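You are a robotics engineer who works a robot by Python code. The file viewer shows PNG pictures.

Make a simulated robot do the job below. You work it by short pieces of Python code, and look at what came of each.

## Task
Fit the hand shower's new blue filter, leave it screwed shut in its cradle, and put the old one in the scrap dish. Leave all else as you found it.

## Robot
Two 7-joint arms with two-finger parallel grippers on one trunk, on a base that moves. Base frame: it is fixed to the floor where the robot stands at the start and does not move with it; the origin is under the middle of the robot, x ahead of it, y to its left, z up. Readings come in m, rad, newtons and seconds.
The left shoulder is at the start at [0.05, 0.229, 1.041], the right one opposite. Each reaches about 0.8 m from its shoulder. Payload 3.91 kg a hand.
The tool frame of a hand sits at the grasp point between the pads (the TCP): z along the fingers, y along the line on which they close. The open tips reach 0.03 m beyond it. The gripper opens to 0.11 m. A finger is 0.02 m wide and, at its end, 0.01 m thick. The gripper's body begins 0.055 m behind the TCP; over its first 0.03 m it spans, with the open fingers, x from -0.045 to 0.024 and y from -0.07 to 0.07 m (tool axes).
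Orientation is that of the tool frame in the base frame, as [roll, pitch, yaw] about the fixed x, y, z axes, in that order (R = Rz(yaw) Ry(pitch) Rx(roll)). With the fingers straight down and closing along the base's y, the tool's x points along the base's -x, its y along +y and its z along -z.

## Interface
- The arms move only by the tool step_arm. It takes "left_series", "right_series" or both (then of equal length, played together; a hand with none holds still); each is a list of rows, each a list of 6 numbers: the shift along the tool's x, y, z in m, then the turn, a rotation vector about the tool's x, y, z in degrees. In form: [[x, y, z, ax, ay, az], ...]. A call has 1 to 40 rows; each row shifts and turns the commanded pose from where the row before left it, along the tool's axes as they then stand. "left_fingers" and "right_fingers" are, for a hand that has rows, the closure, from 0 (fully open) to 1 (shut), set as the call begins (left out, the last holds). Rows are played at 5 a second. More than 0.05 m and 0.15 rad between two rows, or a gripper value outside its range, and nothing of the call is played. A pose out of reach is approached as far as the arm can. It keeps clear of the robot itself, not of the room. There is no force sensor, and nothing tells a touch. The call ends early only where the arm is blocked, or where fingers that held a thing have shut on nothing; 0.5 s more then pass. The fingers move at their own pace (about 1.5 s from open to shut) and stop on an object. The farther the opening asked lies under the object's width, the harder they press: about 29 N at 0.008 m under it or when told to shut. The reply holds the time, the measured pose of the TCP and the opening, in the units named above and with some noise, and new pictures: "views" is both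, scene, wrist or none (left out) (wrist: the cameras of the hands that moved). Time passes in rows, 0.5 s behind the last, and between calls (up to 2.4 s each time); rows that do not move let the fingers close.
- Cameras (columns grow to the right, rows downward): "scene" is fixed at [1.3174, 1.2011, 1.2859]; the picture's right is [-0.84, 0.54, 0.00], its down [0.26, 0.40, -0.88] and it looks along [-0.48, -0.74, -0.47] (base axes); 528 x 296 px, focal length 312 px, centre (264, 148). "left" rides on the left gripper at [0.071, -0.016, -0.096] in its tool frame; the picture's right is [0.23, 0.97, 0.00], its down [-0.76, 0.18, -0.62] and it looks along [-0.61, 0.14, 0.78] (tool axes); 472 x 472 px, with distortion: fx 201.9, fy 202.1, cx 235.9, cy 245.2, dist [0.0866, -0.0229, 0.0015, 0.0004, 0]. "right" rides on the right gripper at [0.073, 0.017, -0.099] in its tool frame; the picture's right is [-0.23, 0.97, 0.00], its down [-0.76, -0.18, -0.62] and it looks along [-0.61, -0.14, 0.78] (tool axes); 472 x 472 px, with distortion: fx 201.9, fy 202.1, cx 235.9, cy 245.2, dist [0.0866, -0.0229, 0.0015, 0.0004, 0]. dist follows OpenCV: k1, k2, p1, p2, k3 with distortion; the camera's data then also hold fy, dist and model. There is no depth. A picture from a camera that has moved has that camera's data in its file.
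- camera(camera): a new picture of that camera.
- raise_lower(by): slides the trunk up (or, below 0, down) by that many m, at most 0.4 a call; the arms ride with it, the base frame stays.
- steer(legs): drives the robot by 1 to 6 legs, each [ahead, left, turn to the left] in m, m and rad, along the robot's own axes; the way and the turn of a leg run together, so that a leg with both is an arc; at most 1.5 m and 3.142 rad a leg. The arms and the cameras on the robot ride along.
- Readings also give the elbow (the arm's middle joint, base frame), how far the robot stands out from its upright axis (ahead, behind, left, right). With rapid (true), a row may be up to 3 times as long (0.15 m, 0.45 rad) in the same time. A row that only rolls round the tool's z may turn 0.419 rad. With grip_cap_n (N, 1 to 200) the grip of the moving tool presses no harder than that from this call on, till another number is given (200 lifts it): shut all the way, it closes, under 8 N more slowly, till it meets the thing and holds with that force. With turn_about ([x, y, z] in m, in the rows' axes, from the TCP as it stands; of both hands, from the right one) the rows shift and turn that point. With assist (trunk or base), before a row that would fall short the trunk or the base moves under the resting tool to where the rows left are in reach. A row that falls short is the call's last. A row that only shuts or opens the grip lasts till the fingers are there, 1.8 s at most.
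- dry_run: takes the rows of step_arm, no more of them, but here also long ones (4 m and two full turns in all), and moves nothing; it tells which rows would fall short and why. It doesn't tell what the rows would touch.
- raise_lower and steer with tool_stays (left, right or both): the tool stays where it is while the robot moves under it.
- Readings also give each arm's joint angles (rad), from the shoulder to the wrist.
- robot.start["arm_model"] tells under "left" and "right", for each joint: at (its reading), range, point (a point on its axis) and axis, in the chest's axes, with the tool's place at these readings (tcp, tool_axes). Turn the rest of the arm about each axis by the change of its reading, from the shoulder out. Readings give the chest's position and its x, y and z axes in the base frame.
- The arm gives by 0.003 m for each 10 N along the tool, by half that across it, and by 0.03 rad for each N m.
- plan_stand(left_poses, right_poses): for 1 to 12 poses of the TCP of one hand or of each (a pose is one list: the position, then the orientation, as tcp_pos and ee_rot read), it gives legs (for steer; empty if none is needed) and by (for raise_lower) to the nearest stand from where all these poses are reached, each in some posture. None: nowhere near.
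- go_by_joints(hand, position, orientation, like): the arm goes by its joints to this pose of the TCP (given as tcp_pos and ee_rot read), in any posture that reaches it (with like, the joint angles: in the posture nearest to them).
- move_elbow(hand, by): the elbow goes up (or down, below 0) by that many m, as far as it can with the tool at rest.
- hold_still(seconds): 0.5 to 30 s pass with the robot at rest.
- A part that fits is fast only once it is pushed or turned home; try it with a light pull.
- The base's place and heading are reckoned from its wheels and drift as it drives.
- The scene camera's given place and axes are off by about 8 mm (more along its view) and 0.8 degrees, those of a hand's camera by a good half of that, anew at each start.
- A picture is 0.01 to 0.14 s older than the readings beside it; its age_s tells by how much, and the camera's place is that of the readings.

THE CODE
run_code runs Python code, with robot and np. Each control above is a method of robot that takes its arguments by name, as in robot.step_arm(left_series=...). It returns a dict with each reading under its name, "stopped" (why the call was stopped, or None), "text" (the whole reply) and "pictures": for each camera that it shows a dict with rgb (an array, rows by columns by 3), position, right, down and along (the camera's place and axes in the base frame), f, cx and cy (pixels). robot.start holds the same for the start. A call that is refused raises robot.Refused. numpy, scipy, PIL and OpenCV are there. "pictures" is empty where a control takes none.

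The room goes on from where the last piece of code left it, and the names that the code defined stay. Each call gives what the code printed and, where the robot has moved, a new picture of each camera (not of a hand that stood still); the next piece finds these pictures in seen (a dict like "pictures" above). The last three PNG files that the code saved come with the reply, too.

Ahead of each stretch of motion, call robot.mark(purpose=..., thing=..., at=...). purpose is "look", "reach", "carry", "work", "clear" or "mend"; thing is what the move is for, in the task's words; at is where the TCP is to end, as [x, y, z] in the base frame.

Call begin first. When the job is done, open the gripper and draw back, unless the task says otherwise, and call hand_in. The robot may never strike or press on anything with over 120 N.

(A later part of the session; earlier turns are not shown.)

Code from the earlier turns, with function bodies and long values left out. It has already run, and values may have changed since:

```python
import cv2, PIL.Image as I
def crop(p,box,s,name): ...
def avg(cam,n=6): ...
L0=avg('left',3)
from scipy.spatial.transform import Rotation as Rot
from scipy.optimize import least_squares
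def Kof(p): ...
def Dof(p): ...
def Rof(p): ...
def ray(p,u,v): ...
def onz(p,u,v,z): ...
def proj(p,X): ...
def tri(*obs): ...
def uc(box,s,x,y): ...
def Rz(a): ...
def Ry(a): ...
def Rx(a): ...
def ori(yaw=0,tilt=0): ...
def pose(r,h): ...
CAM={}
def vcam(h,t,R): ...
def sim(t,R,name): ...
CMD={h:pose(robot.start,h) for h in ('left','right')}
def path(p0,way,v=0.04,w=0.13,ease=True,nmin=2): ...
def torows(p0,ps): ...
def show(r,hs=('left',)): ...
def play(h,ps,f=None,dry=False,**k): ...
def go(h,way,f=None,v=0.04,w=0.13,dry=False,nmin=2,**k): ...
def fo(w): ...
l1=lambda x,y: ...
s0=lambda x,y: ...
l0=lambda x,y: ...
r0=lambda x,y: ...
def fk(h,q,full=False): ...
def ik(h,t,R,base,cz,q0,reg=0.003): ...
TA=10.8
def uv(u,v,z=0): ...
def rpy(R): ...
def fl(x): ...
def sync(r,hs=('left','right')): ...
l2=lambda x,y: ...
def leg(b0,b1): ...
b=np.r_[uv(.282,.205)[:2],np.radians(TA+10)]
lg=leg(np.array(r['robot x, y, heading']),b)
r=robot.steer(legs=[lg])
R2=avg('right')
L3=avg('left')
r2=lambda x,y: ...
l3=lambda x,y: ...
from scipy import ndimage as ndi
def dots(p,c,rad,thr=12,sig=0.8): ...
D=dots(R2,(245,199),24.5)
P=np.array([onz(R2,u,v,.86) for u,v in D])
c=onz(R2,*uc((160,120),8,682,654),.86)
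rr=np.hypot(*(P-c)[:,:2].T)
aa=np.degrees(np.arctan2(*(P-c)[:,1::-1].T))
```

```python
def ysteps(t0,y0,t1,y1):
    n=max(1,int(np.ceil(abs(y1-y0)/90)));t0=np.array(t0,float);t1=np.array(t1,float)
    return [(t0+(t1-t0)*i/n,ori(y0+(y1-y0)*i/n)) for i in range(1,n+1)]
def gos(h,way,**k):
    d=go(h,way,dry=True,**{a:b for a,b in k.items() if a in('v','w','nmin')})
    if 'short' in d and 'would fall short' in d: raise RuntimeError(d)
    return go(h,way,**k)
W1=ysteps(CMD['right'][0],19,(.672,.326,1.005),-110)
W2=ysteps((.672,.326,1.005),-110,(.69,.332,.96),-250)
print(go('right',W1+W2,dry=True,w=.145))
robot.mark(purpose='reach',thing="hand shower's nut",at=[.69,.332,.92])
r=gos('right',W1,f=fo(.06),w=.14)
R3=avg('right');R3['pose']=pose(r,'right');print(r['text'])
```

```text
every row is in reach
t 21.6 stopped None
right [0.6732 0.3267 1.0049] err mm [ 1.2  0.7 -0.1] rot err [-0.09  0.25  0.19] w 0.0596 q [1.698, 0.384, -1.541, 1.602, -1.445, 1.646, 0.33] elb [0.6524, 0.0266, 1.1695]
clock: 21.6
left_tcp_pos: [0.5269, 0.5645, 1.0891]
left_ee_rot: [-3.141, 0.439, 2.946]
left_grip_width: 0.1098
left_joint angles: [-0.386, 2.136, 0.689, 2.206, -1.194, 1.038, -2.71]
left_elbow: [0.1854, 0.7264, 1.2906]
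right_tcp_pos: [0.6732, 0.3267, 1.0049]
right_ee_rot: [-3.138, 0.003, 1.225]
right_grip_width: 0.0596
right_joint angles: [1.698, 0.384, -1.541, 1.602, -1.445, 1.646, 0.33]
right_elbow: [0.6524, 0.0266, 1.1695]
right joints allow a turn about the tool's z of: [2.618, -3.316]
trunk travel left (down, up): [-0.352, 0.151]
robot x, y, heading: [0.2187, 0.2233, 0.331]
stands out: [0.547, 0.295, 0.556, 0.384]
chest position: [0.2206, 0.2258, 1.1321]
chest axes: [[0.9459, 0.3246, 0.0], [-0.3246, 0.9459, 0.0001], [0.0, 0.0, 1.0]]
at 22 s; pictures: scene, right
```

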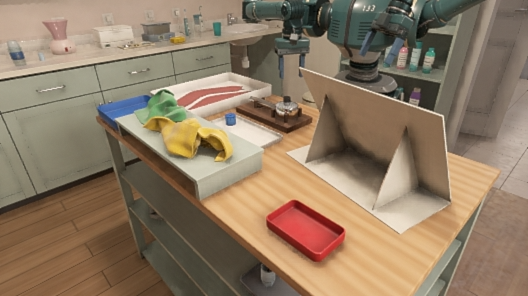

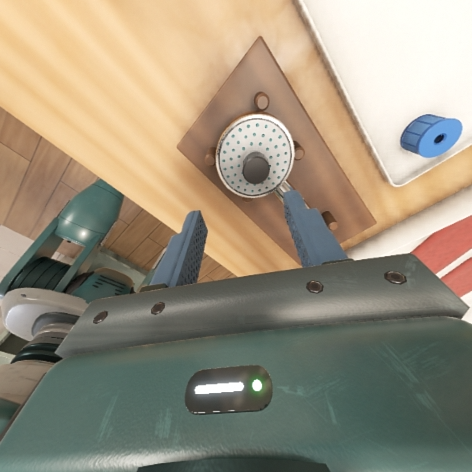

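```python
r=gos('right',W2,f=fo(.05),w=.14)
R4=avg('right');R4['pose']=pose(r,'right');print(r['text'])
L4=avg('left')
crop(R3,(170,25,472,250),5,'a.png');crop(R4,(130,50,380,280),6,'b.png')
```

```text
t 25.9 stopped None
right [0.6899 0.3339 0.9591] err mm [-0.1  1.9 -0.9] rot err [-0.07  0.01  0.21] w 0.0496 q [1.696, 0.358, -1.684, 1.541, -1.45, 1.506, 2.719] elb [0.6497, 0.036, 1.166]
clock: 25.9
left_tcp_pos: [0.5268, 0.5646, 1.0891]
left_ee_rot: [-3.14, 0.439, 2.948]
left_grip_width: 0.1098
left_joint angles: [-0.386, 2.136, 0.689, 2.206, -1.194, 1.038, -2.71]
left_elbow: [0.1854, 0.7264, 1.2906]
right_tcp_pos: [0.6899, 0.3339, 0.9591]
right_ee_rot: [3.141, -0.001, -1.218]
right_grip_width: 0.0496
right_joint angles: [1.696, 0.358, -1.684, 1.541, -1.45, 1.506, 2.719]
right_elbow: [0.6497, 0.036, 1.166]
right joints allow a turn about the tool's z of: [0.175, -5.585]
trunk travel left (down, up): [-0.352, 0.151]
robot x, y, heading: [0.2187, 0.2233, 0.331]
stands out: [0.536, 0.295, 0.556, 0.381]
chest position: [0.2205, 0.2259, 1.1318]
chest axes: [[0.9459, 0.3246, 0.0], [-0.3246, 0.9459, -0.0001], [-0.0001, 0.0001, 1.0]]
at 26 s; pictures: scene, right, a.png, b.png
```

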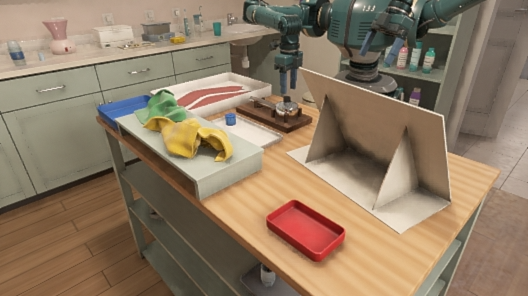

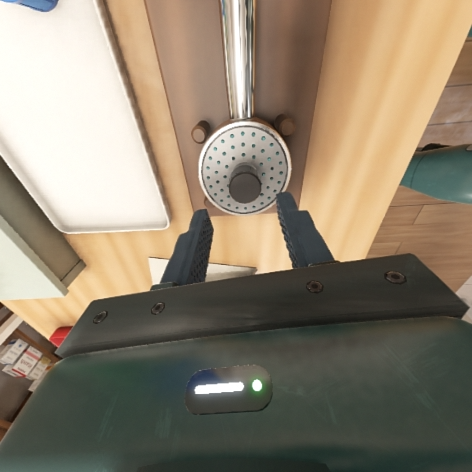

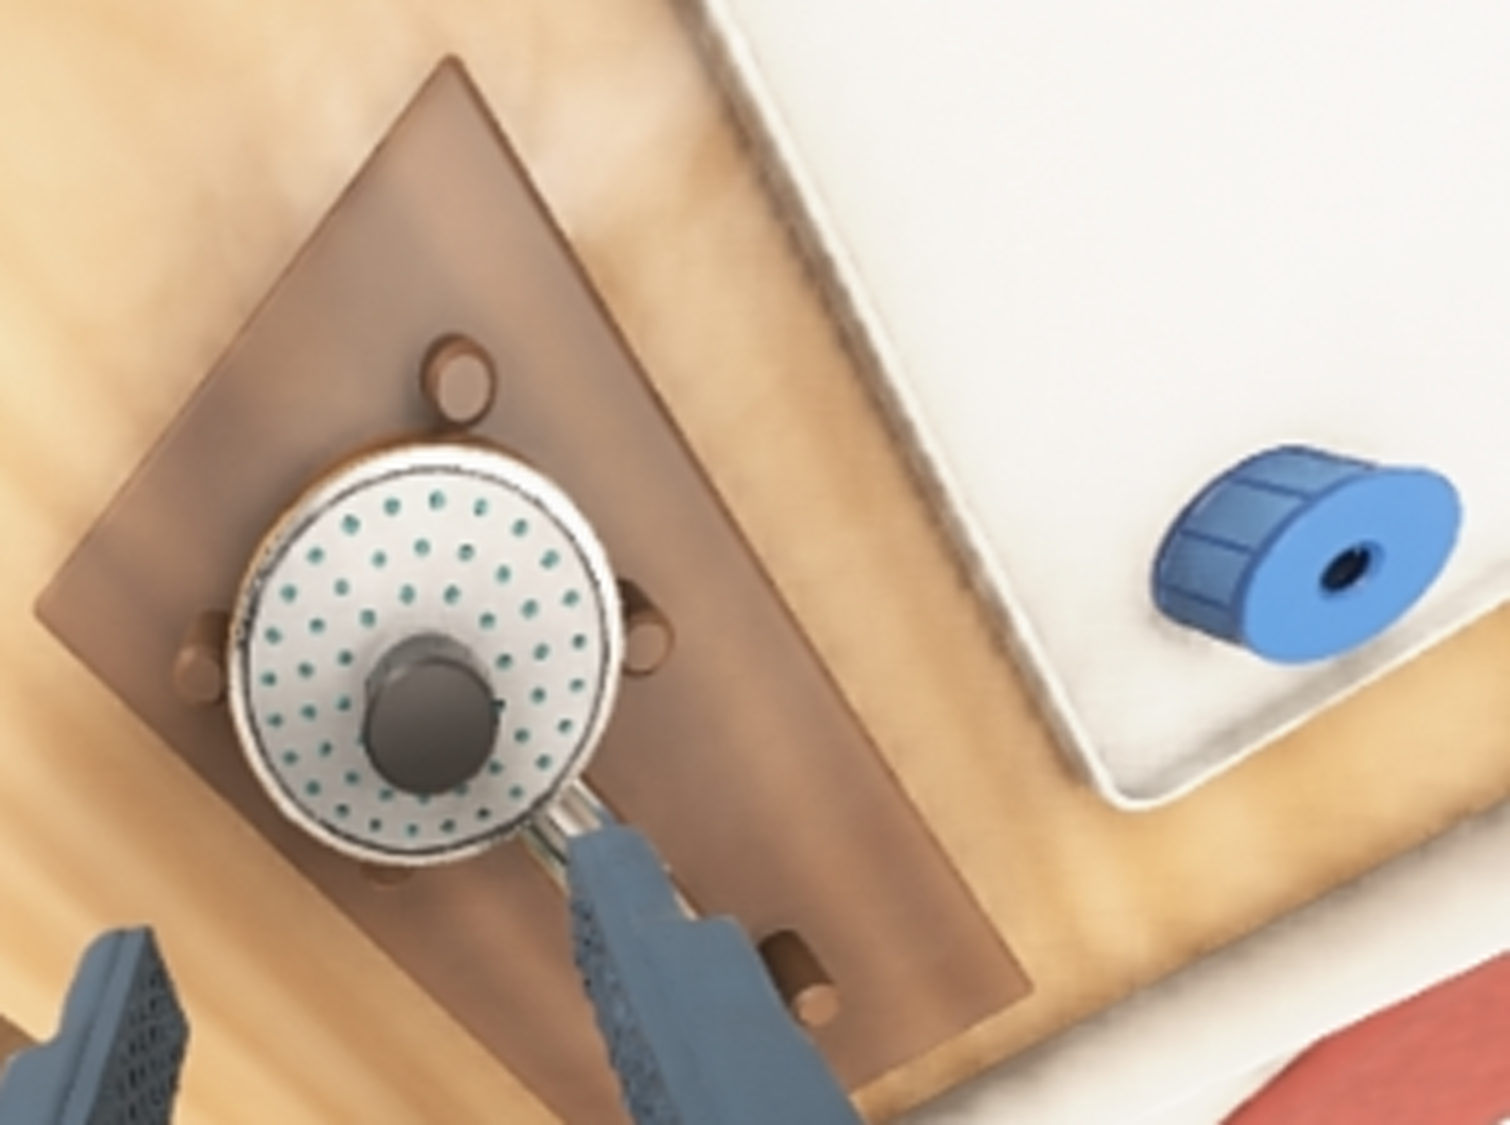

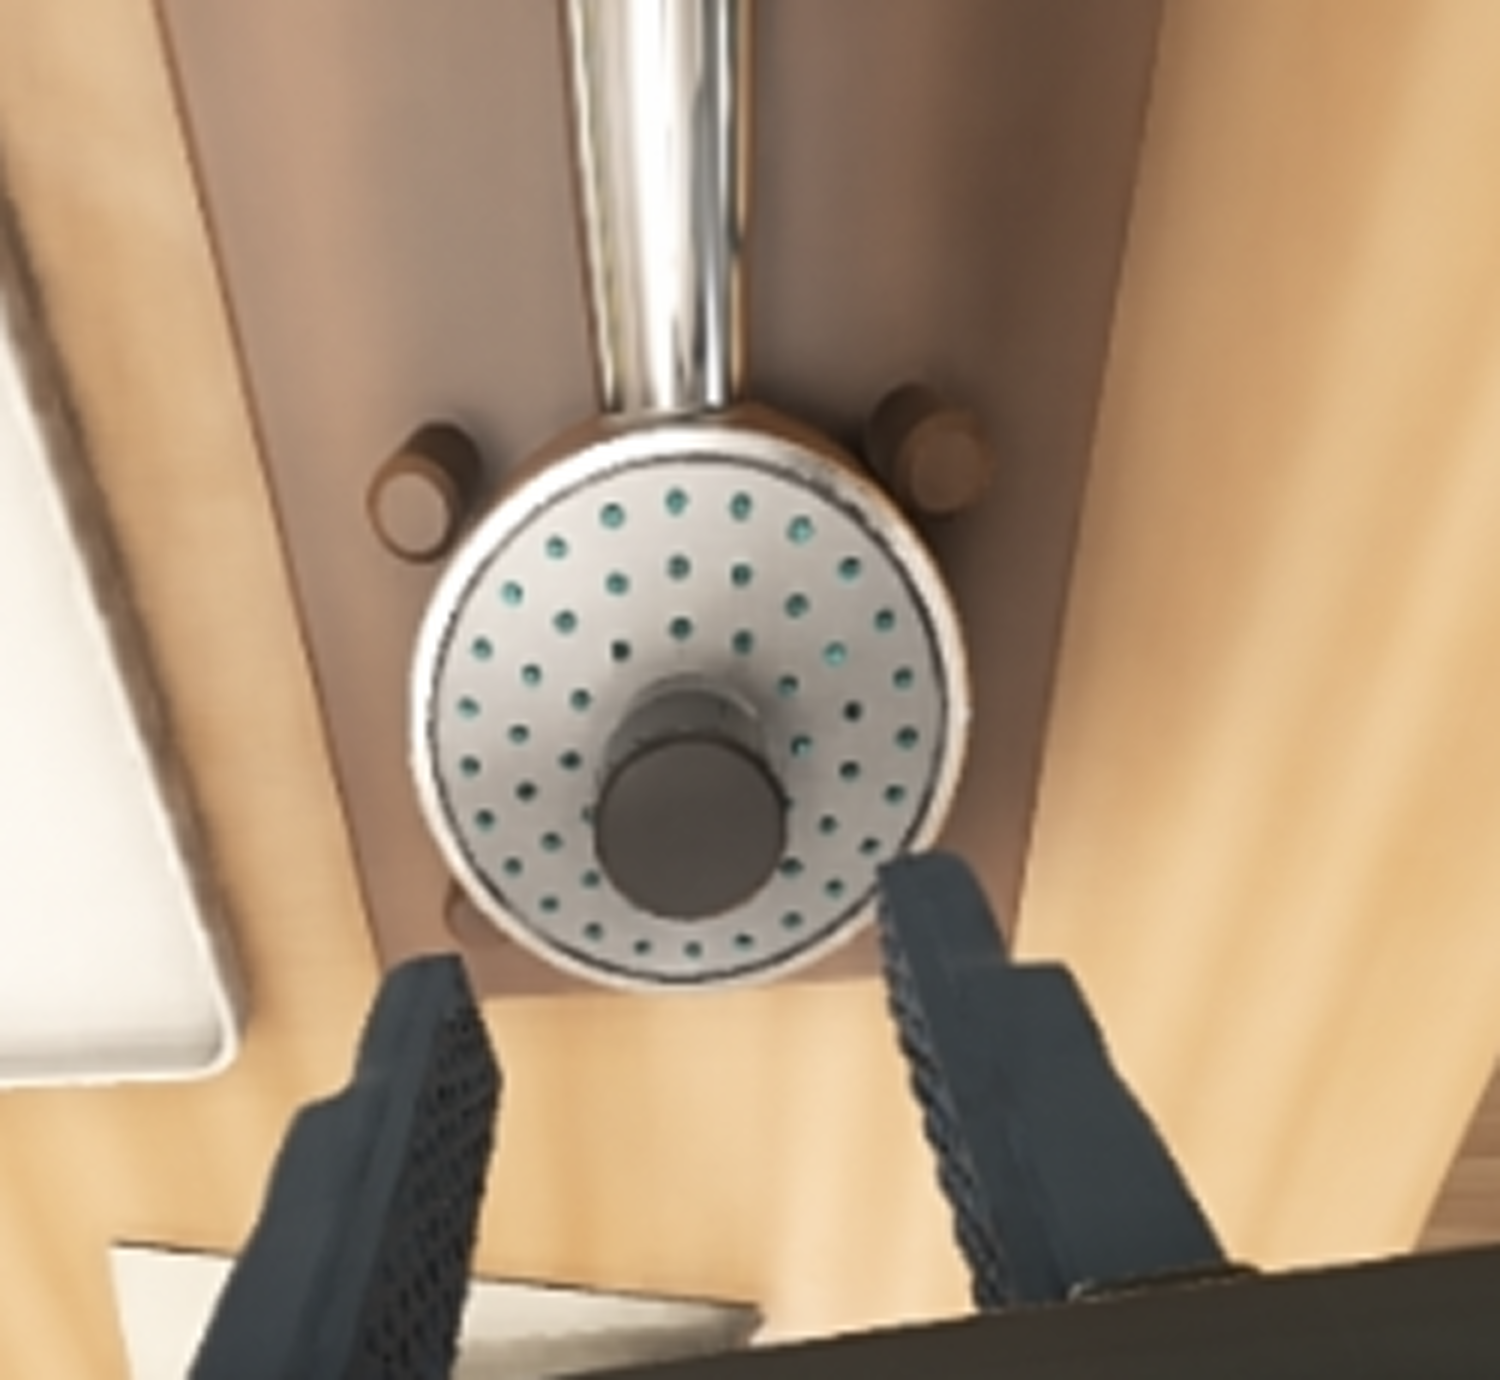

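```python
def tile(items,s,name):
    ims=[cv2.resize(p['rgb'][y0:y1,x0:x1],None,fx=s,fy=s,interpolation=cv2.INTER_CUBIC) for p,(x0,y0,x1,y1) in items]
    I.fromarray(np.hstack(ims)).save(name)
tile([(R2,(140,200,190,260)),(R2,(305,170,355,230))],14,'a.png')
tile([(R4,(175,195,225,255)),(R4,(262,180,312,240))],14,'b.png')
crop(R2,(85,120,310,290),6,'c.png')
```

```text
at 26 s; pictures: a.png, b.png, c.png
```

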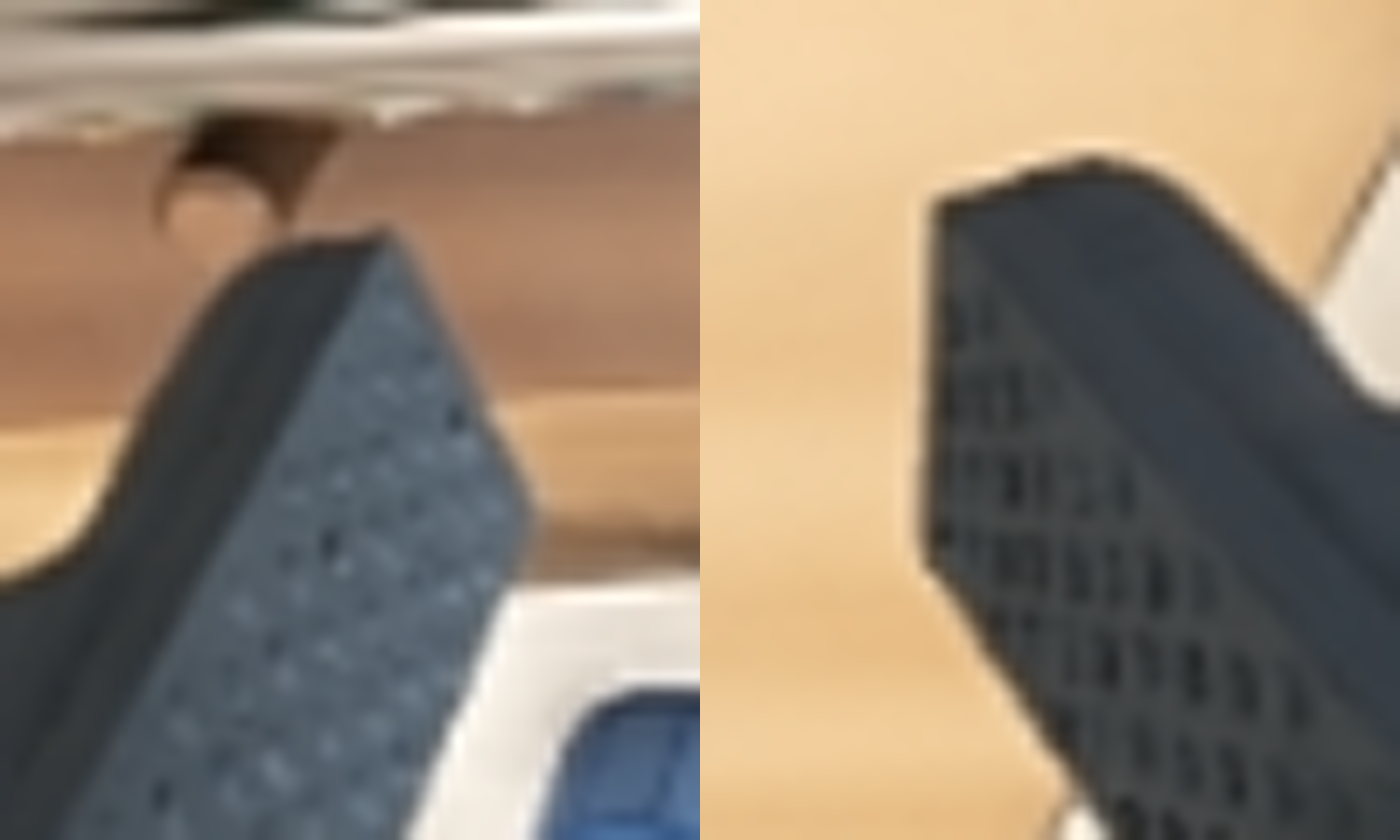

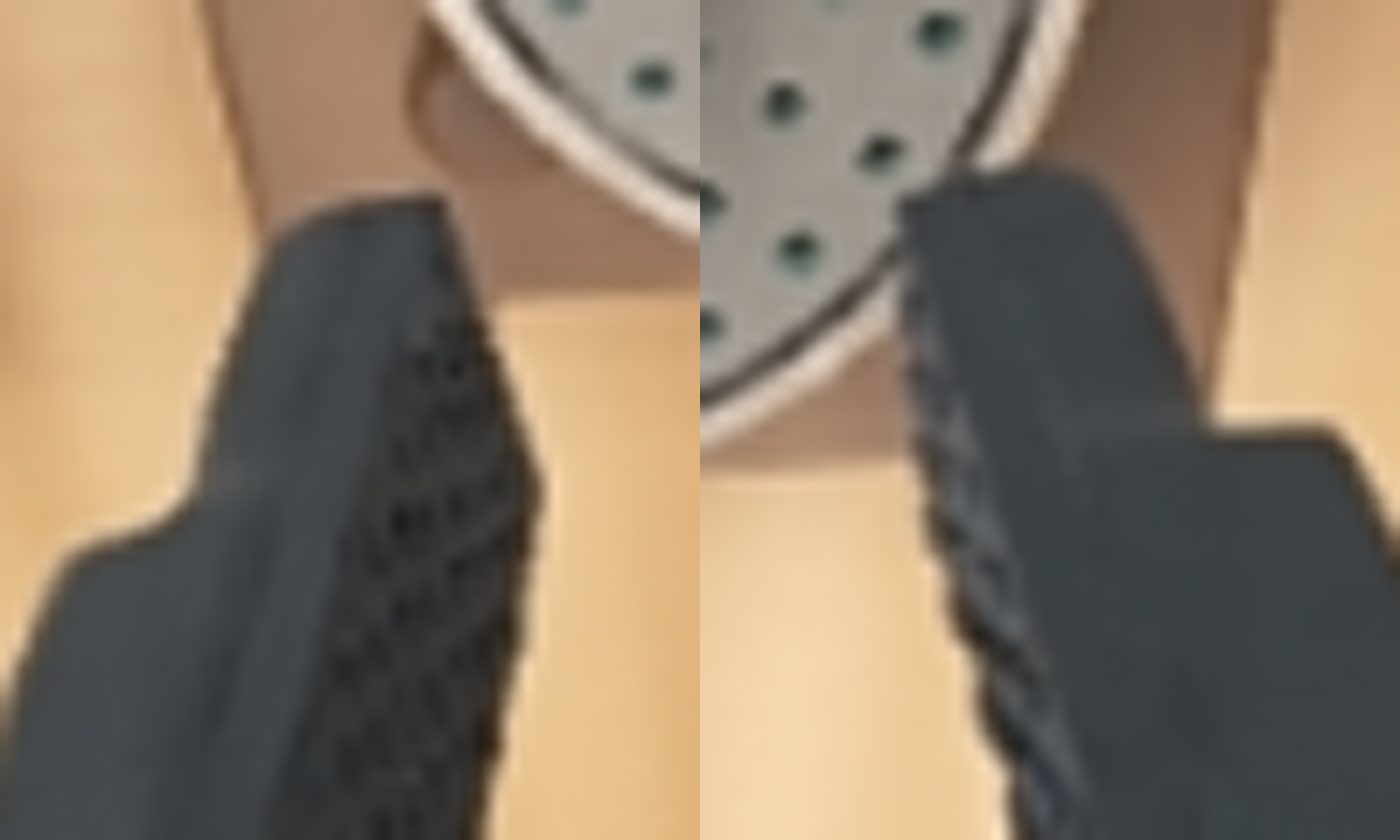

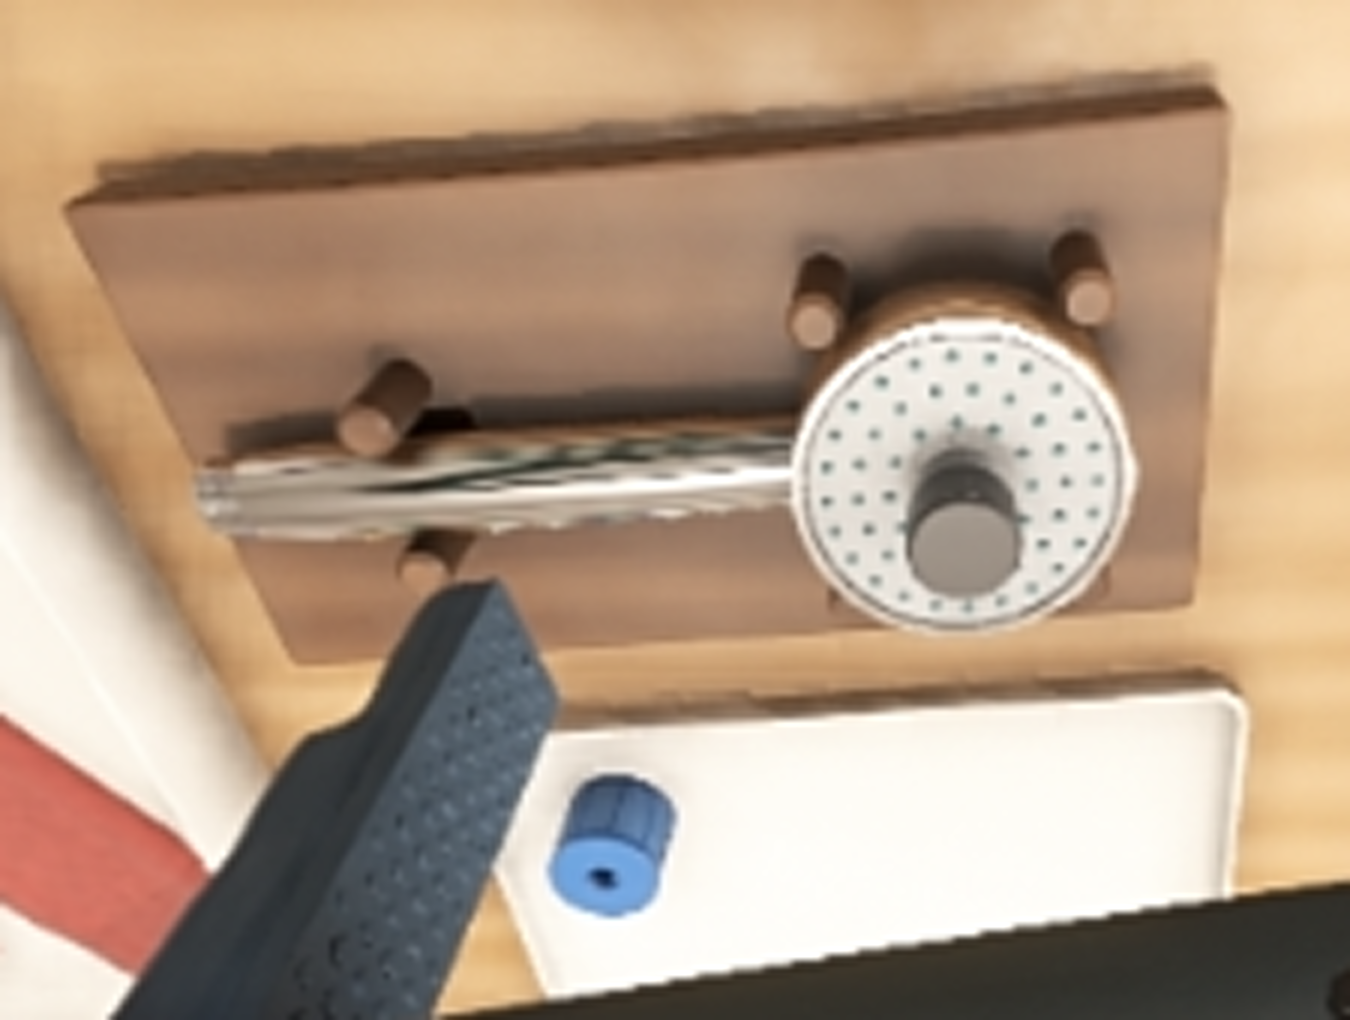

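```python
def toolof(p,h):
    R=Rof(p)@CAM[h][1].T;return np.array(p['position'])-R@CAM[h][0],R
COR={'right':np.zeros(6),'left':np.zeros(6)}
def mk(h,t,R,c=None,rgb=None):
    c=COR[h] if c is None else c
    p={k:L0[k] for k in ('f','fy','cx','cy','dist')}
    p['position']=t+R@(CAM[h][0]+c[:3]);M=R@Rot.from_rotvec(c[3:]).as_matrix()@CAM[h][1];p['right'],p['down'],p['along']=M.T;p['rgb']=rgb;p['tool']=(t,R);return p
def fix(p,h='right',c=None): return mk(h,*toolof(p,h),c,p['rgb'])
def incam(p,h='right',c=None): return mk(h,np.zeros(3),np.eye(3),c,p['rgb'])
print(toolof(R3,'right')[0],toolof(R4,'right')[0])
def pattern(c,rad,ph):
    return np.array([[c[0]+r_*np.cos(a),c[1]+r_*np.sin(a),c[2]] for r_,n in zip(rad,(12,18,24)) for a in ph+np.arange(n)*2*np.pi/n])
tips=[(uc((140,200),14,390,228),(1,-1,.11)),(uc((140,200),14,540,522),(-1,-1,.11)),(uc((305,170),14,228,202),(1,1,.11)),(uc((305,170),14,220,560),(-1,1,.11)),
      (uc((175,195),14,445,193),(1,-1,.0496)),(uc((175,195),14,545,490),(-1,-1,.0496)),(uc((262,180),14,197,198),(1,1,.0496))]
pc=incam(R2)
for uv_,(a,s,w) in tips: print(onz(pc,*uv_,.03),s*w/2)
a2=lambda x,y:uc((85,120),6,x,y);b2=lambda x,y:uc((160,120),8,x,y);a3=lambda x,y:uc((170,25),5,x,y);a4=lambda x,y:uc((130,50),6,x,y)
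V=[R2,R3,R4]
PT={'c_nl':{0:b2(1038,145),1:a3(33,610)},'c_fl':{0:b2(990,804),1:a3(452,50)},'c_fr':{0:a2(297,664),1:a3(1034,990)},
    'p_nr':{0:b2(487,435),2:a4(945,468)},'p_fr':{1:a3(645,645),2:a4(412,512)},'p_nl':{0:b2(852,404),1:a3(200,675)},'p_h':{0:a2(424,567),1:a3(817,1005)},'filt':{0:b2(204,1168),1:a3(1353,567)}}
X0=[tri(*[(fix(V[i]),*o) for i,o in ob.items()]) for ob in PT.values()]
for k,x in zip(PT,X0):print(k,x)
c0=tri((fix(R2),*b2(682,654)),(fix(R3),*a3(423,677)),(fix(R4),*a4(687,752)));print(c0)
DD=[dots(R2,(245,199),24.5),dots(R3,(254,158),36,sig=1),dots(R4,(244,171),41,sig=1.2)]
cen=[b2(682,654),a3(423,677),a4(687,752)]
def match(p,D,cen,z,rad,ph,tol=2.2):
    Q=proj(p,pattern(onz(p,*cen,z),rad,ph))
    for it in range(3):
        d=np.linalg.norm(D[:,None]-Q[None],axis=2);j=d.argmin(1);ok=d.min(1)<(tol if it==0 else 0.9)
        Hh=cv2.findHomography(Q[j[ok]],D[ok])[0];Q=cv2.perspectiveTransform(Q[None],Hh)[0]
    return j[ok],D[ok]
sc_=(1.148-c0[0][2])/(1.148-.86);rad0=np.array([.0184,.0268,.0352])*sc_
MM=[match(fix(V[i]),DD[i],cen[i],c0[0][2],rad0,np.radians(100.8)) for i in range(3)];print([len(m[0]) for m in MM])
def res(x,sp=(.0002,.0007)):
    c=x[:6];pl=pattern(x[6:9],x[9:12],x[12]);hw,dw=x[13:15];dv=x[15:15+6*len(V)].reshape(-1,6);P=x[15+6*len(V):].reshape(-1,3);out=[c[:3]/.005,c[3:]/.01,[dw/.001],(dv[:,:3]/sp[0]).ravel(),(dv[:,3:]/sp[1]).ravel()]
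    cams=[]
    for v,d in zip(V,dv):
        t,R=toolof(v,'right');cams.append(mk('right',t+d[:3],Rot.from_rotvec(d[3:]).as_matrix()@R,c))
    for cm,(j,D) in zip(cams,MM): out.append(((proj(cm,pl[j])-D)/.3).ravel())
    for X,ob in zip(P,PT.values()):
        for i,o in ob.items(): out.append((proj(cams[i],X)[0]-o)/.4)
    pc=incam(R2,'right',c)
    for uv_,(a,s,w) in tips: out.append((proj(pc,[a*hw,s*(w/2+dw),.03])[0]-uv_)/.4)
    return np.concatenate(out)
x0=np.r_[np.zeros(6),c0[0],rad0,np.radians(100.8),.01,0,np.zeros(18),np.ravel([x[0] for x in X0])]
s=least_squares(res,x0,x_scale=.001,loss='soft_l1');x=s.x;sd=np.sqrt(np.diag(np.linalg.inv(s.jac.T@s.jac)))
print('cor',x[:6],sd[:6]);print('plate',x[6:13],sd[6:9],np.degrees(x[12]));print(x[13:15]);print(x[15:33].reshape(-1,6));print(dict(zip(PT,x[33:].reshape(-1,3))));print(np.sqrt(np.mean(s.fun**2)),s.fun[-46:].round(1))
```

```text
[0.6726 0.3278 1.0051] [0.6906 0.3326 0.9592]
[ 0.0105 -0.0475  0.03  ] -0.055
[-0.0089 -0.0477  0.03  ] -0.055
[0.0096 0.0596 0.03  ] 0.055
[-0.0094  0.0599  0.03  ] 0.055
[ 0.0101 -0.0182  0.03  ] -0.0248
[-0.0085 -0.0186  0.03  ] -0.0248
[0.0099 0.0308 0.03  ] 0.0248
c_nl (array([0.611 , 0.3815, 0.8214]), array([0.006, 0.006]))
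c_fl (array([0.7453, 0.4078, 0.8218]), array([0.0061, 0.0061]))
c_fr (array([0.7979, 0.1294, 0.8248]), array([0.0062, 0.0062]))
p_nr (array([0.6534, 0.2884, 0.8595]), array([0.0047, 0.0047]))
p_fr (array([0.7324, 0.2985, 0.8575]), array([0.0056, 0.0056]))
p_nl (array([0.6469, 0.3521, 0.8563]), array([0.0053, 0.0053]))
p_h (array([0.7385, 0.1855, 0.8553]), array([0.0064, 0.0064]))
filt (array([0.8693, 0.2241, 0.8393]), array([0.0059, 0.0059]))
(array([0.6882, 0.3261, 0.8701]), array([0.0056, 0.0066, 0.0059]))
[45, 50, 48]
cor [ 0.0006 -0.0044 -0.0037  0.0091  0.0057 -0.0029] [0.0008 0.0004 0.0009 0.0019 0.0033 0.0028]
plate [0.6891 0.325  0.8701 0.018  0.0262 0.0343 1.7646] [0.0003 0.0003 0.001 ] 101.10495399045435
[0.0097 0.0002]
[[-0.0002  0.0001  0.     -0.0001  0.      0.0001]
 [ 0.0012 -0.0003 -0.0001 -0.0001 -0.0002 -0.0001]
 [-0.0001  0.0001  0.0001  0.0001  0.0001  0.    ]]
{'c_nl': array([0.6083, 0.38  , 0.8216]), 'c_fl': array([0.7446, 0.4073, 0.8188]), 'c_fr': array([0.8   , 0.1222, 0.8203]), 'p_nr': array([0.657 , 0.2852, 0.8565]), 'p_fr': array([0.734 , 0.3005, 0.8565]), 'p_nl': array([0.6447, 0.3505, 0.8566]), 'p_h': array([0.7386, 0.1803, 0.8533]), 'filt': array([0.8756, 0.2179, 0.8321])}
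0.6320583366019283 [ 0.2 -0.   0.1  0.  -0.3  0.1 -0.1 -0.  -0.6  1.  -0.6 -0.5 -0.8 -0.2 -0.2  0.3 -0.6  0.1 -0.5 -0.   0.8 -0.2  0.6  0.2 -1.4  1.8 -1.3 -0.7 -1.
  1.6 -0.5 -0.4 -0.6  0.2 -1.1 -1.   0.1 -0.2 -1.  -0.1 -1.3 -0.3  0.3  0.5 -2.6  0.6]
at 26 s; pictures: none, as the robot has not moved
```

```python
for i in range(4):
    p=robot.camera(camera='right')['pictures']['right'];print(p['position'],p['along'])
def fkw(r,h):
    T,R=fk(h,r[h+'_joint angles']);C=np.array(r['chest axes']).T;return C@T+r['chest position'],C@R
t,R=fkw(r,'right');print(t,R.T@(R4['position']-t),Rot.from_matrix(R@toolof(R4,'right')[1].T).as_rotvec())
t,R=pose(r,'right');print(t,R.T@(R4['position']-t),Rot.from_matrix(R@toolof(R4,'right')[1].T).as_rotvec())
t,R=R3['pose'];print(t,R.T@(R3['position']-t),Rot.from_matrix(R@toolof(R3,'right')[1].T).as_rotvec())
print(CAM['right'][0])
s=least_squares(lambda x:res(x,(.0005,.001)),x0,x_scale=.001);x=s.x;sd=np.sqrt(np.diag(np.linalg.inv(s.jac.T@s.jac)))
print('cor',x[:6],sd[:6]);print('plate',x[6:13],sd[6:9],np.degrees(x[12]));print(x[13:15]);print(x[15:33].reshape(-1,6));print(dict(zip(PT,x[33:].reshape(-1,3))));print(np.sqrt(np.mean(s.fun**2)),s.fun[-46:].round(1))
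```

```text
[0.699  0.2581 1.0581] [-0.0783  0.6178 -0.7824]
[0.699  0.2581 1.0581] [-0.0783  0.6178 -0.7824]
[0.699  0.2581 1.0581] [-0.0783  0.6178 -0.7824]
[0.699  0.2581 1.0581] [-0.0783  0.6178 -0.7824]
[0.6905 0.3336 0.9595] [ 0.0738  0.0184 -0.0986] [ 0.003  -0.0001  0.0003]
[0.6899 0.3339 0.9591] [ 0.0744  0.0177 -0.0989] [ 0.0023 -0.0011 -0.0017]
[0.6732 0.3267 1.0049] [ 0.0735  0.0171 -0.0992] [-0.0031  0.0025 -0.0005]
[ 0.073   0.0182 -0.0987]
cor [ 0.001  -0.0042 -0.0043  0.0105  0.0057 -0.0023] [0.0007 0.0004 0.0008 0.0017 0.0031 0.0026]
plate [0.6888 0.325  0.8704 0.018  0.0262 0.0343 1.7642] [0.0003 0.0003 0.0011] 101.07867662366431
[0.0097 0.0004]
[[-0.0004  0.0005  0.0002 -0.0002 -0.0001  0.0002]
 [ 0.001  -0.0008 -0.0003 -0.     -0.0002 -0.0002]
 [-0.0006  0.0003  0.0001 -0.      0.0002  0.0001]]
{'c_nl': array([0.6079, 0.38  , 0.8217]), 'c_fl': array([0.7444, 0.4073, 0.8192]), 'c_fr': array([0.7998, 0.1216, 0.8203]), 'p_nr': array([0.6567, 0.2851, 0.8567]), 'p_fr': array([0.7337, 0.3004, 0.8568]), 'p_nl': array([0.6443, 0.3505, 0.8568]), 'p_h': array([0.7384, 0.1799, 0.8531]), 'filt': array([0.8754, 0.2176, 0.8319])}
0.5332219921472314 [ 0.2 -0.   0.2  0.1 -0.2  0.1 -0.1 -0.  -0.3  0.4 -0.3 -0.2 -0.7 -0.3 -0.2  0.3 -0.5  0.1 -0.4 -0.   0.7 -0.2  0.6  0.2 -1.2  1.2 -1.1 -0.8 -0.7
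  0.9 -0.4 -0.4 -0.   0.2 -0.5 -1.   0.7 -0.2 -0.4 -0.  -1.2 -0.2  0.4  0.6 -1.6  0.5]
at 26 s; pictures: none, as the robot has not moved
```

```python
COR['right']=x[:6].copy();PC=x[6:9].copy();RAD=x[9:12].copy();PH=x[12];PTS=dict(zip(PT,x[33:].reshape(-1,3).copy()))
CV=[]
for v,d in zip(V,x[15:33].reshape(-1,6)):
    t,R=toolof(v,'right');CV.append(mk('right',t+d[:3],Rot.from_rotvec(d[3:]).as_matrix()@R,None,v['rgb']))
def circ(c,r_,a0=0,a1=360,n=72):
    a=np.radians(np.linspace(a0,a1,n));return np.c_[c[0]+r_*np.cos(a),c[1]+r_*np.sin(a),np.full(n,c[2])]
def over(p,box,s,curves,name=None,gamma=1):
    x0,y0,x1,y1=box;im=cv2.resize(p['rgb'][y0:y1,x0:x1],None,fx=s,fy=s,interpolation=cv2.INTER_CUBIC)
    if gamma!=1: im=(255*(im/255.)**gamma).astype(np.uint8)
    cols=[(255,0,0),(0,255,0),(0,120,255),(255,255,0),(255,0,255),(0,255,255)]
    for i,C in enumerate(curves):
        for q in (proj(p,C)-[x0,y0]+.5)*s-.5: cv2.circle(im,tuple(int(a) for a in np.round(q*16)),24,cols[i%6],-1,cv2.LINE_AA,4)
    if name: I.fromarray(im).save(name)
    return im
print('knob',tri((CV[0],*b2(686,735)),(CV[1],*a3(431,726)),(CV[2],*a4(691,829))))
# left camera pose against the now known points
ob=[(PTS['c_nl'],l3(692,173)[1:]),(PTS['c_fl'],l3(1005,712)[1:]),(PTS['p_nr'],l3(303,463)[1:]),(PTS['p_nl'],l3(580,440)[1:]),(PTS['filt'],l3(548,978)[1:]),(PTS['c_fr'],l3(122,757)[1:])]
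f_=lambda c:np.r_[c[:3]/.005,c[3:]/.01,np.ravel([(proj(fix(L3,'left',c),X)[0]-o)/.4 for X,o in ob])]
s2=least_squares(f_,np.zeros(6),x_scale=.001);print(s2.x,s2.fun.round(1));CL3=fix(L3,'left',s2.x)
at=lambda z:np.r_[PC[:2],z]
cs=[circ(at(.898),.0125),circ(at(.881),.0125),circ(at(.869),.0125),circ(at(.869),.040),pattern(PC,RAD,PH)]
I.fromarray(np.hstack([over(CV[0],(214,166,278,230),12,cs,gamma=.7),over(CL3,(86,125,150,189),12,cs,gamma=.7)])).save('a.png')
I.fromarray(np.hstack([over(CV[1],(206,108,302,204),8,cs,gamma=.7),over(CV[2],(196,120,292,216),8,cs,gamma=.7)])).save('b.png')
```

```text
knob (array([0.689 , 0.3252, 0.9005]), array([0.0003, 0.0002, 0.0005]))
[ 0.007   0.0041 -0.0156  0.0071  0.0089 -0.0032] [ 1.4  0.8 -3.1  0.7  0.9 -0.3  0.  -0.5  1.4  0.3  0.  -0.3 -0.9  0.8  1.3 -0.3 -1.3  0.1]
at 26 s; pictures: a.png, b.png
```

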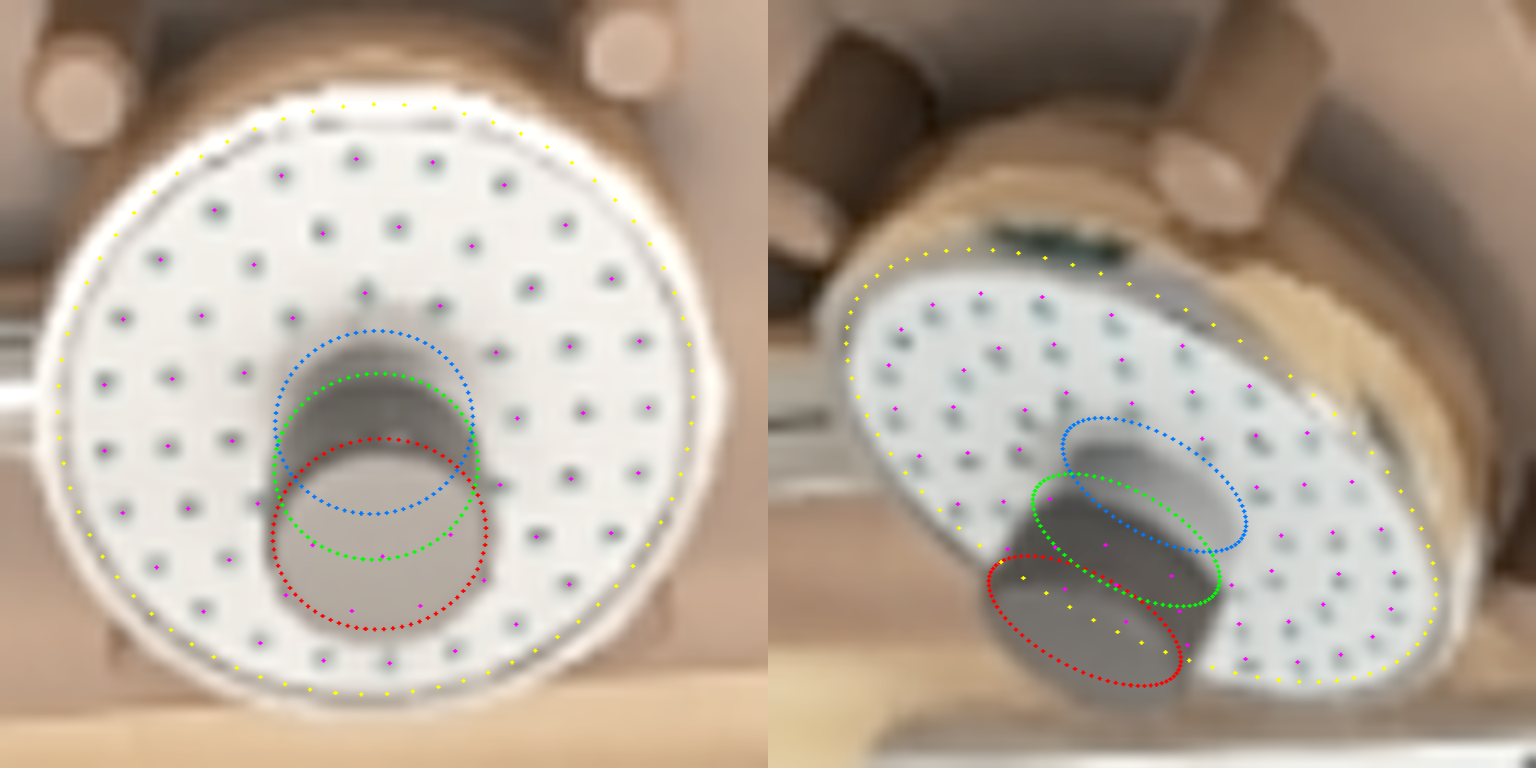

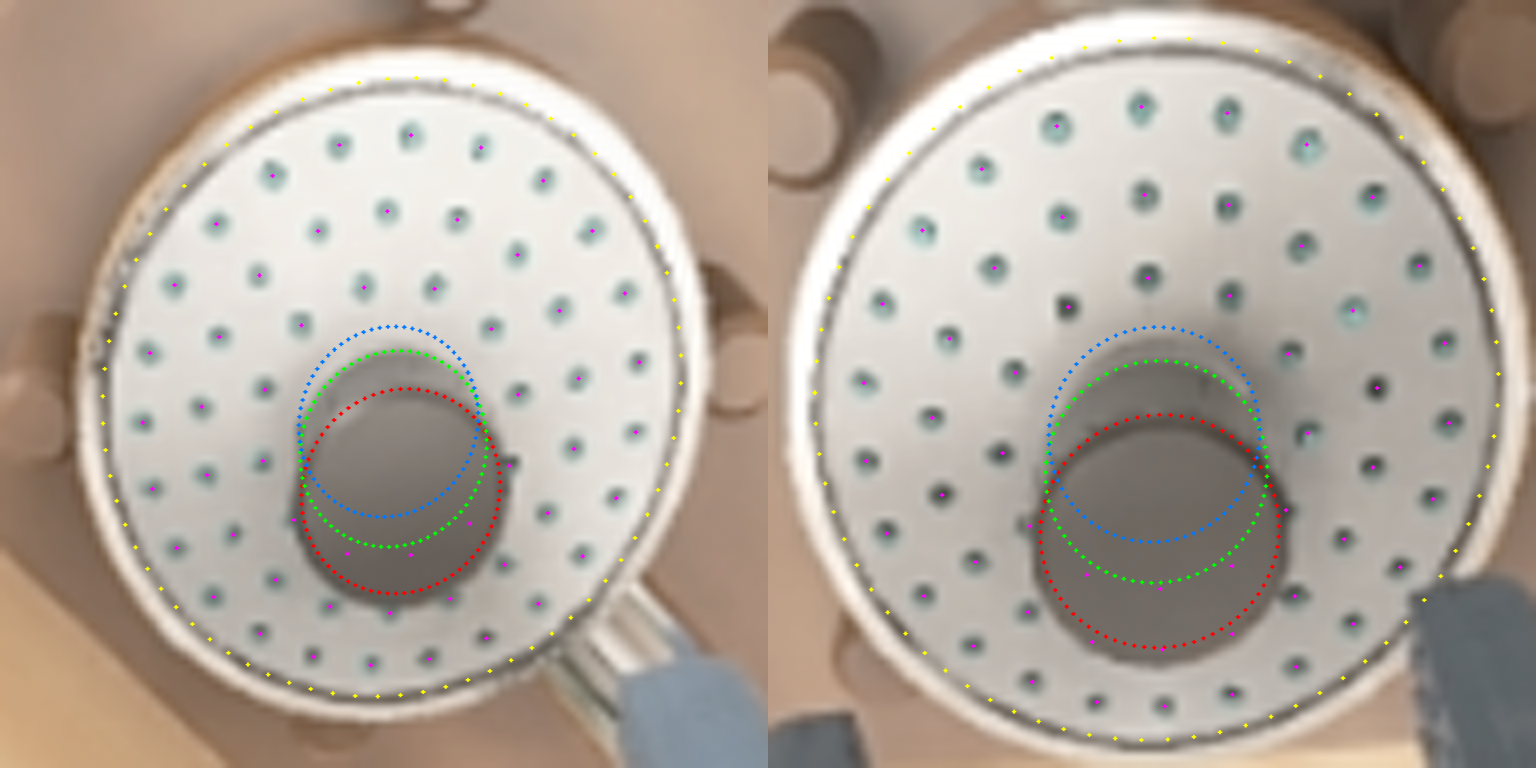

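```python
def fitplate(p,c0,ph0,sig=1.5,tilt=False,ver=True):
    Q=proj(p,pattern(c0,RAD,ph0));cc=Q[30:].mean(0);rad=np.linalg.norm(Q-cc,axis=1).max()+6
    D=dots(p,cc,rad,sig=sig);best=None
    def pat(x):
        P=pattern(np.zeros(3),RAD,x[3])
        if len(x)>4: P=Rot.from_rotvec([x[4],x[5],0]).apply(P)
        return P+x[:3]
    for dp in np.radians(np.arange(-30,30,6)):
        x=np.r_[c0,ph0+dp]
        for tol in (6,4,2.5,1.2):
            d=np.linalg.norm(D[:,None]-proj(p,pat(x))[None],axis=2);j=d.argmin(1);ok=d.min(1)<tol
            if ok.sum()<6: break
            s=least_squares(lambda x:(proj(p,pat(x)[j[ok]])-D[ok]).ravel(),x,x_scale=[.001,.001,.001,.03],loss='soft_l1');x=s.x
        else:
            if best is None or ok.sum()>best[0]: best=(ok.sum(),x,np.sqrt(np.mean(s.fun**2)),j[ok],D[ok])
    n,x,e,j,D=best
    if tilt:
        s=least_squares(lambda x:(proj(p,pat(x)[j])-D).ravel(),np.r_[x,0,0],x_scale=[.001,.001,.001,.03,.03,.03]);x=s.x;e=np.sqrt(np.mean(s.fun**2))
    t,R=p['tool']
    if ver: print('plate n',n,'rms %.2f'%e,'world',x[:3],'ph',np.degrees(x[3:]).round(2),'in tool mm',R.T@(x[:3]-t)*1000)
    return x
def shot(h='right',n=3): return fix(avg(h,n),h)
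AX=np.array([.6888,.3241])
ax=lambda z:np.r_[AX,z]
r=gos('right',[(ax(.94),ori(-252)),(ax(.9155),ori(-254))],v=.012)
R5=shot();fitplate(R5,PC,PH)
over(R5,(150,110,350,290),6,[circ(at(.9005),.013)],'a.png');
```

```text
t 27.4 stopped None
right [0.6886 0.3245 0.9127] err mm [-0.2  0.4 -2.8] rot err [-0.11  0.18  0.15] w 0.0496 q [1.625, 0.38, -1.731, 1.571, -1.517, 1.433, 2.801] elb [0.6518, 0.0319, 1.1461]
plate n 34 rms 0.15 world [0.6892 0.3256 0.8708] ph [101.1] in tool mm [-1.0387 -0.6355 43.1596]
at 27 s; pictures: scene, right, a.png
```

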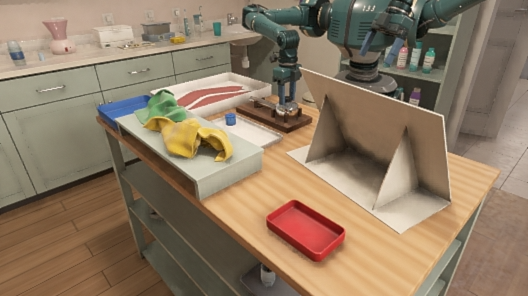

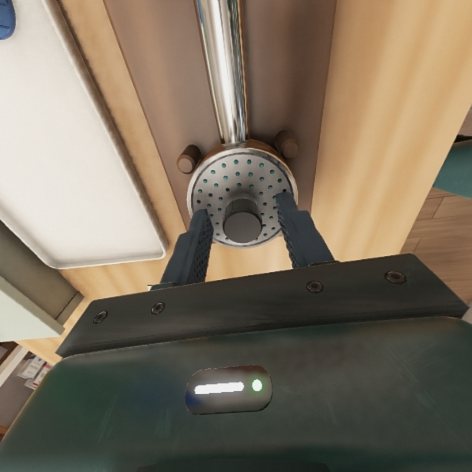

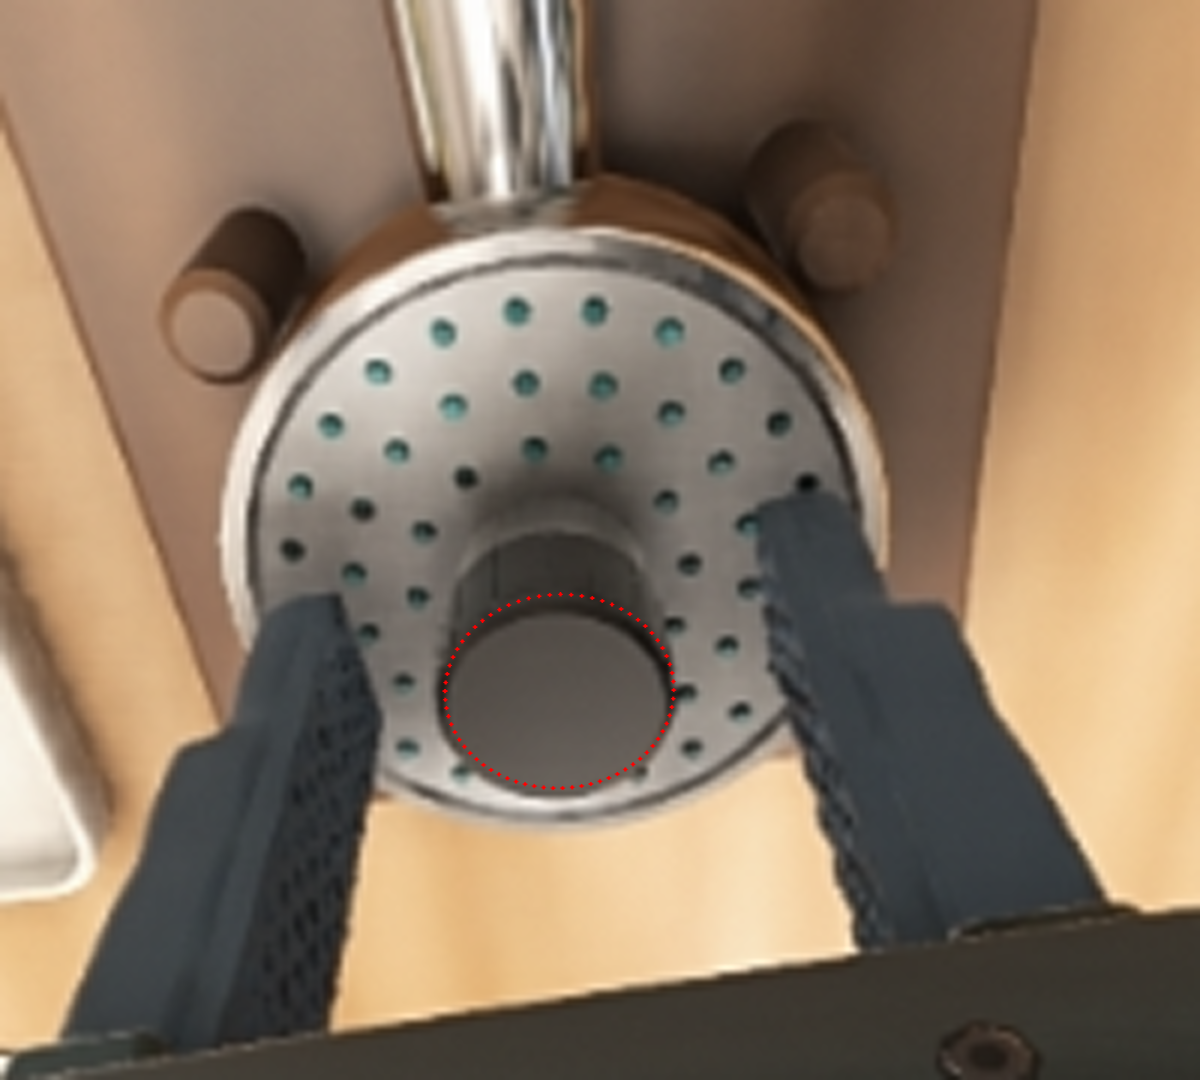

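```python
def nudge(h,d,n=1,hold=0,f=None,**k):
    t,R=CMD[h];ps=[(t+R@np.array(d)*(i+1)/n,R) for i in range(n)];return play(h,ps+[ps[-1]]*hold,f,**k)
r=nudge('right',(-.001,-.0006,-.0014),1,4,f=1)
R6=shot();fitplate(R6,PC,PH,tilt=True);fitplate(R6,PC,PH)
crop(R6,(150,110,350,290),6,'a.png');print(CMD['right'][0])
```

```text
t 28.5 stopped None
right [0.6889 0.3257 0.9163] err mm [-0.2011  0.4734 -0.6   ] rot err [-0.08  0.07  0.15] w 0.0259 q [1.628, 0.377, -1.73, 1.564, -1.515, 1.435, 2.798] elb [0.6512, 0.0304, 1.1463]
plate n 29 rms 0.15 world [0.6903 0.326  0.8718] ph [100.79  -0.59  -0.41] in tool mm [ 0.0562 -0.0892 44.9109]
plate n 29 rms 0.16 world [0.6903 0.3261 0.8718] ph [100.87] in tool mm [-0.0067 -0.0906 44.8901]
[0.6891 0.3252 0.9169]
at 29 s; pictures: scene, right, a.png
```

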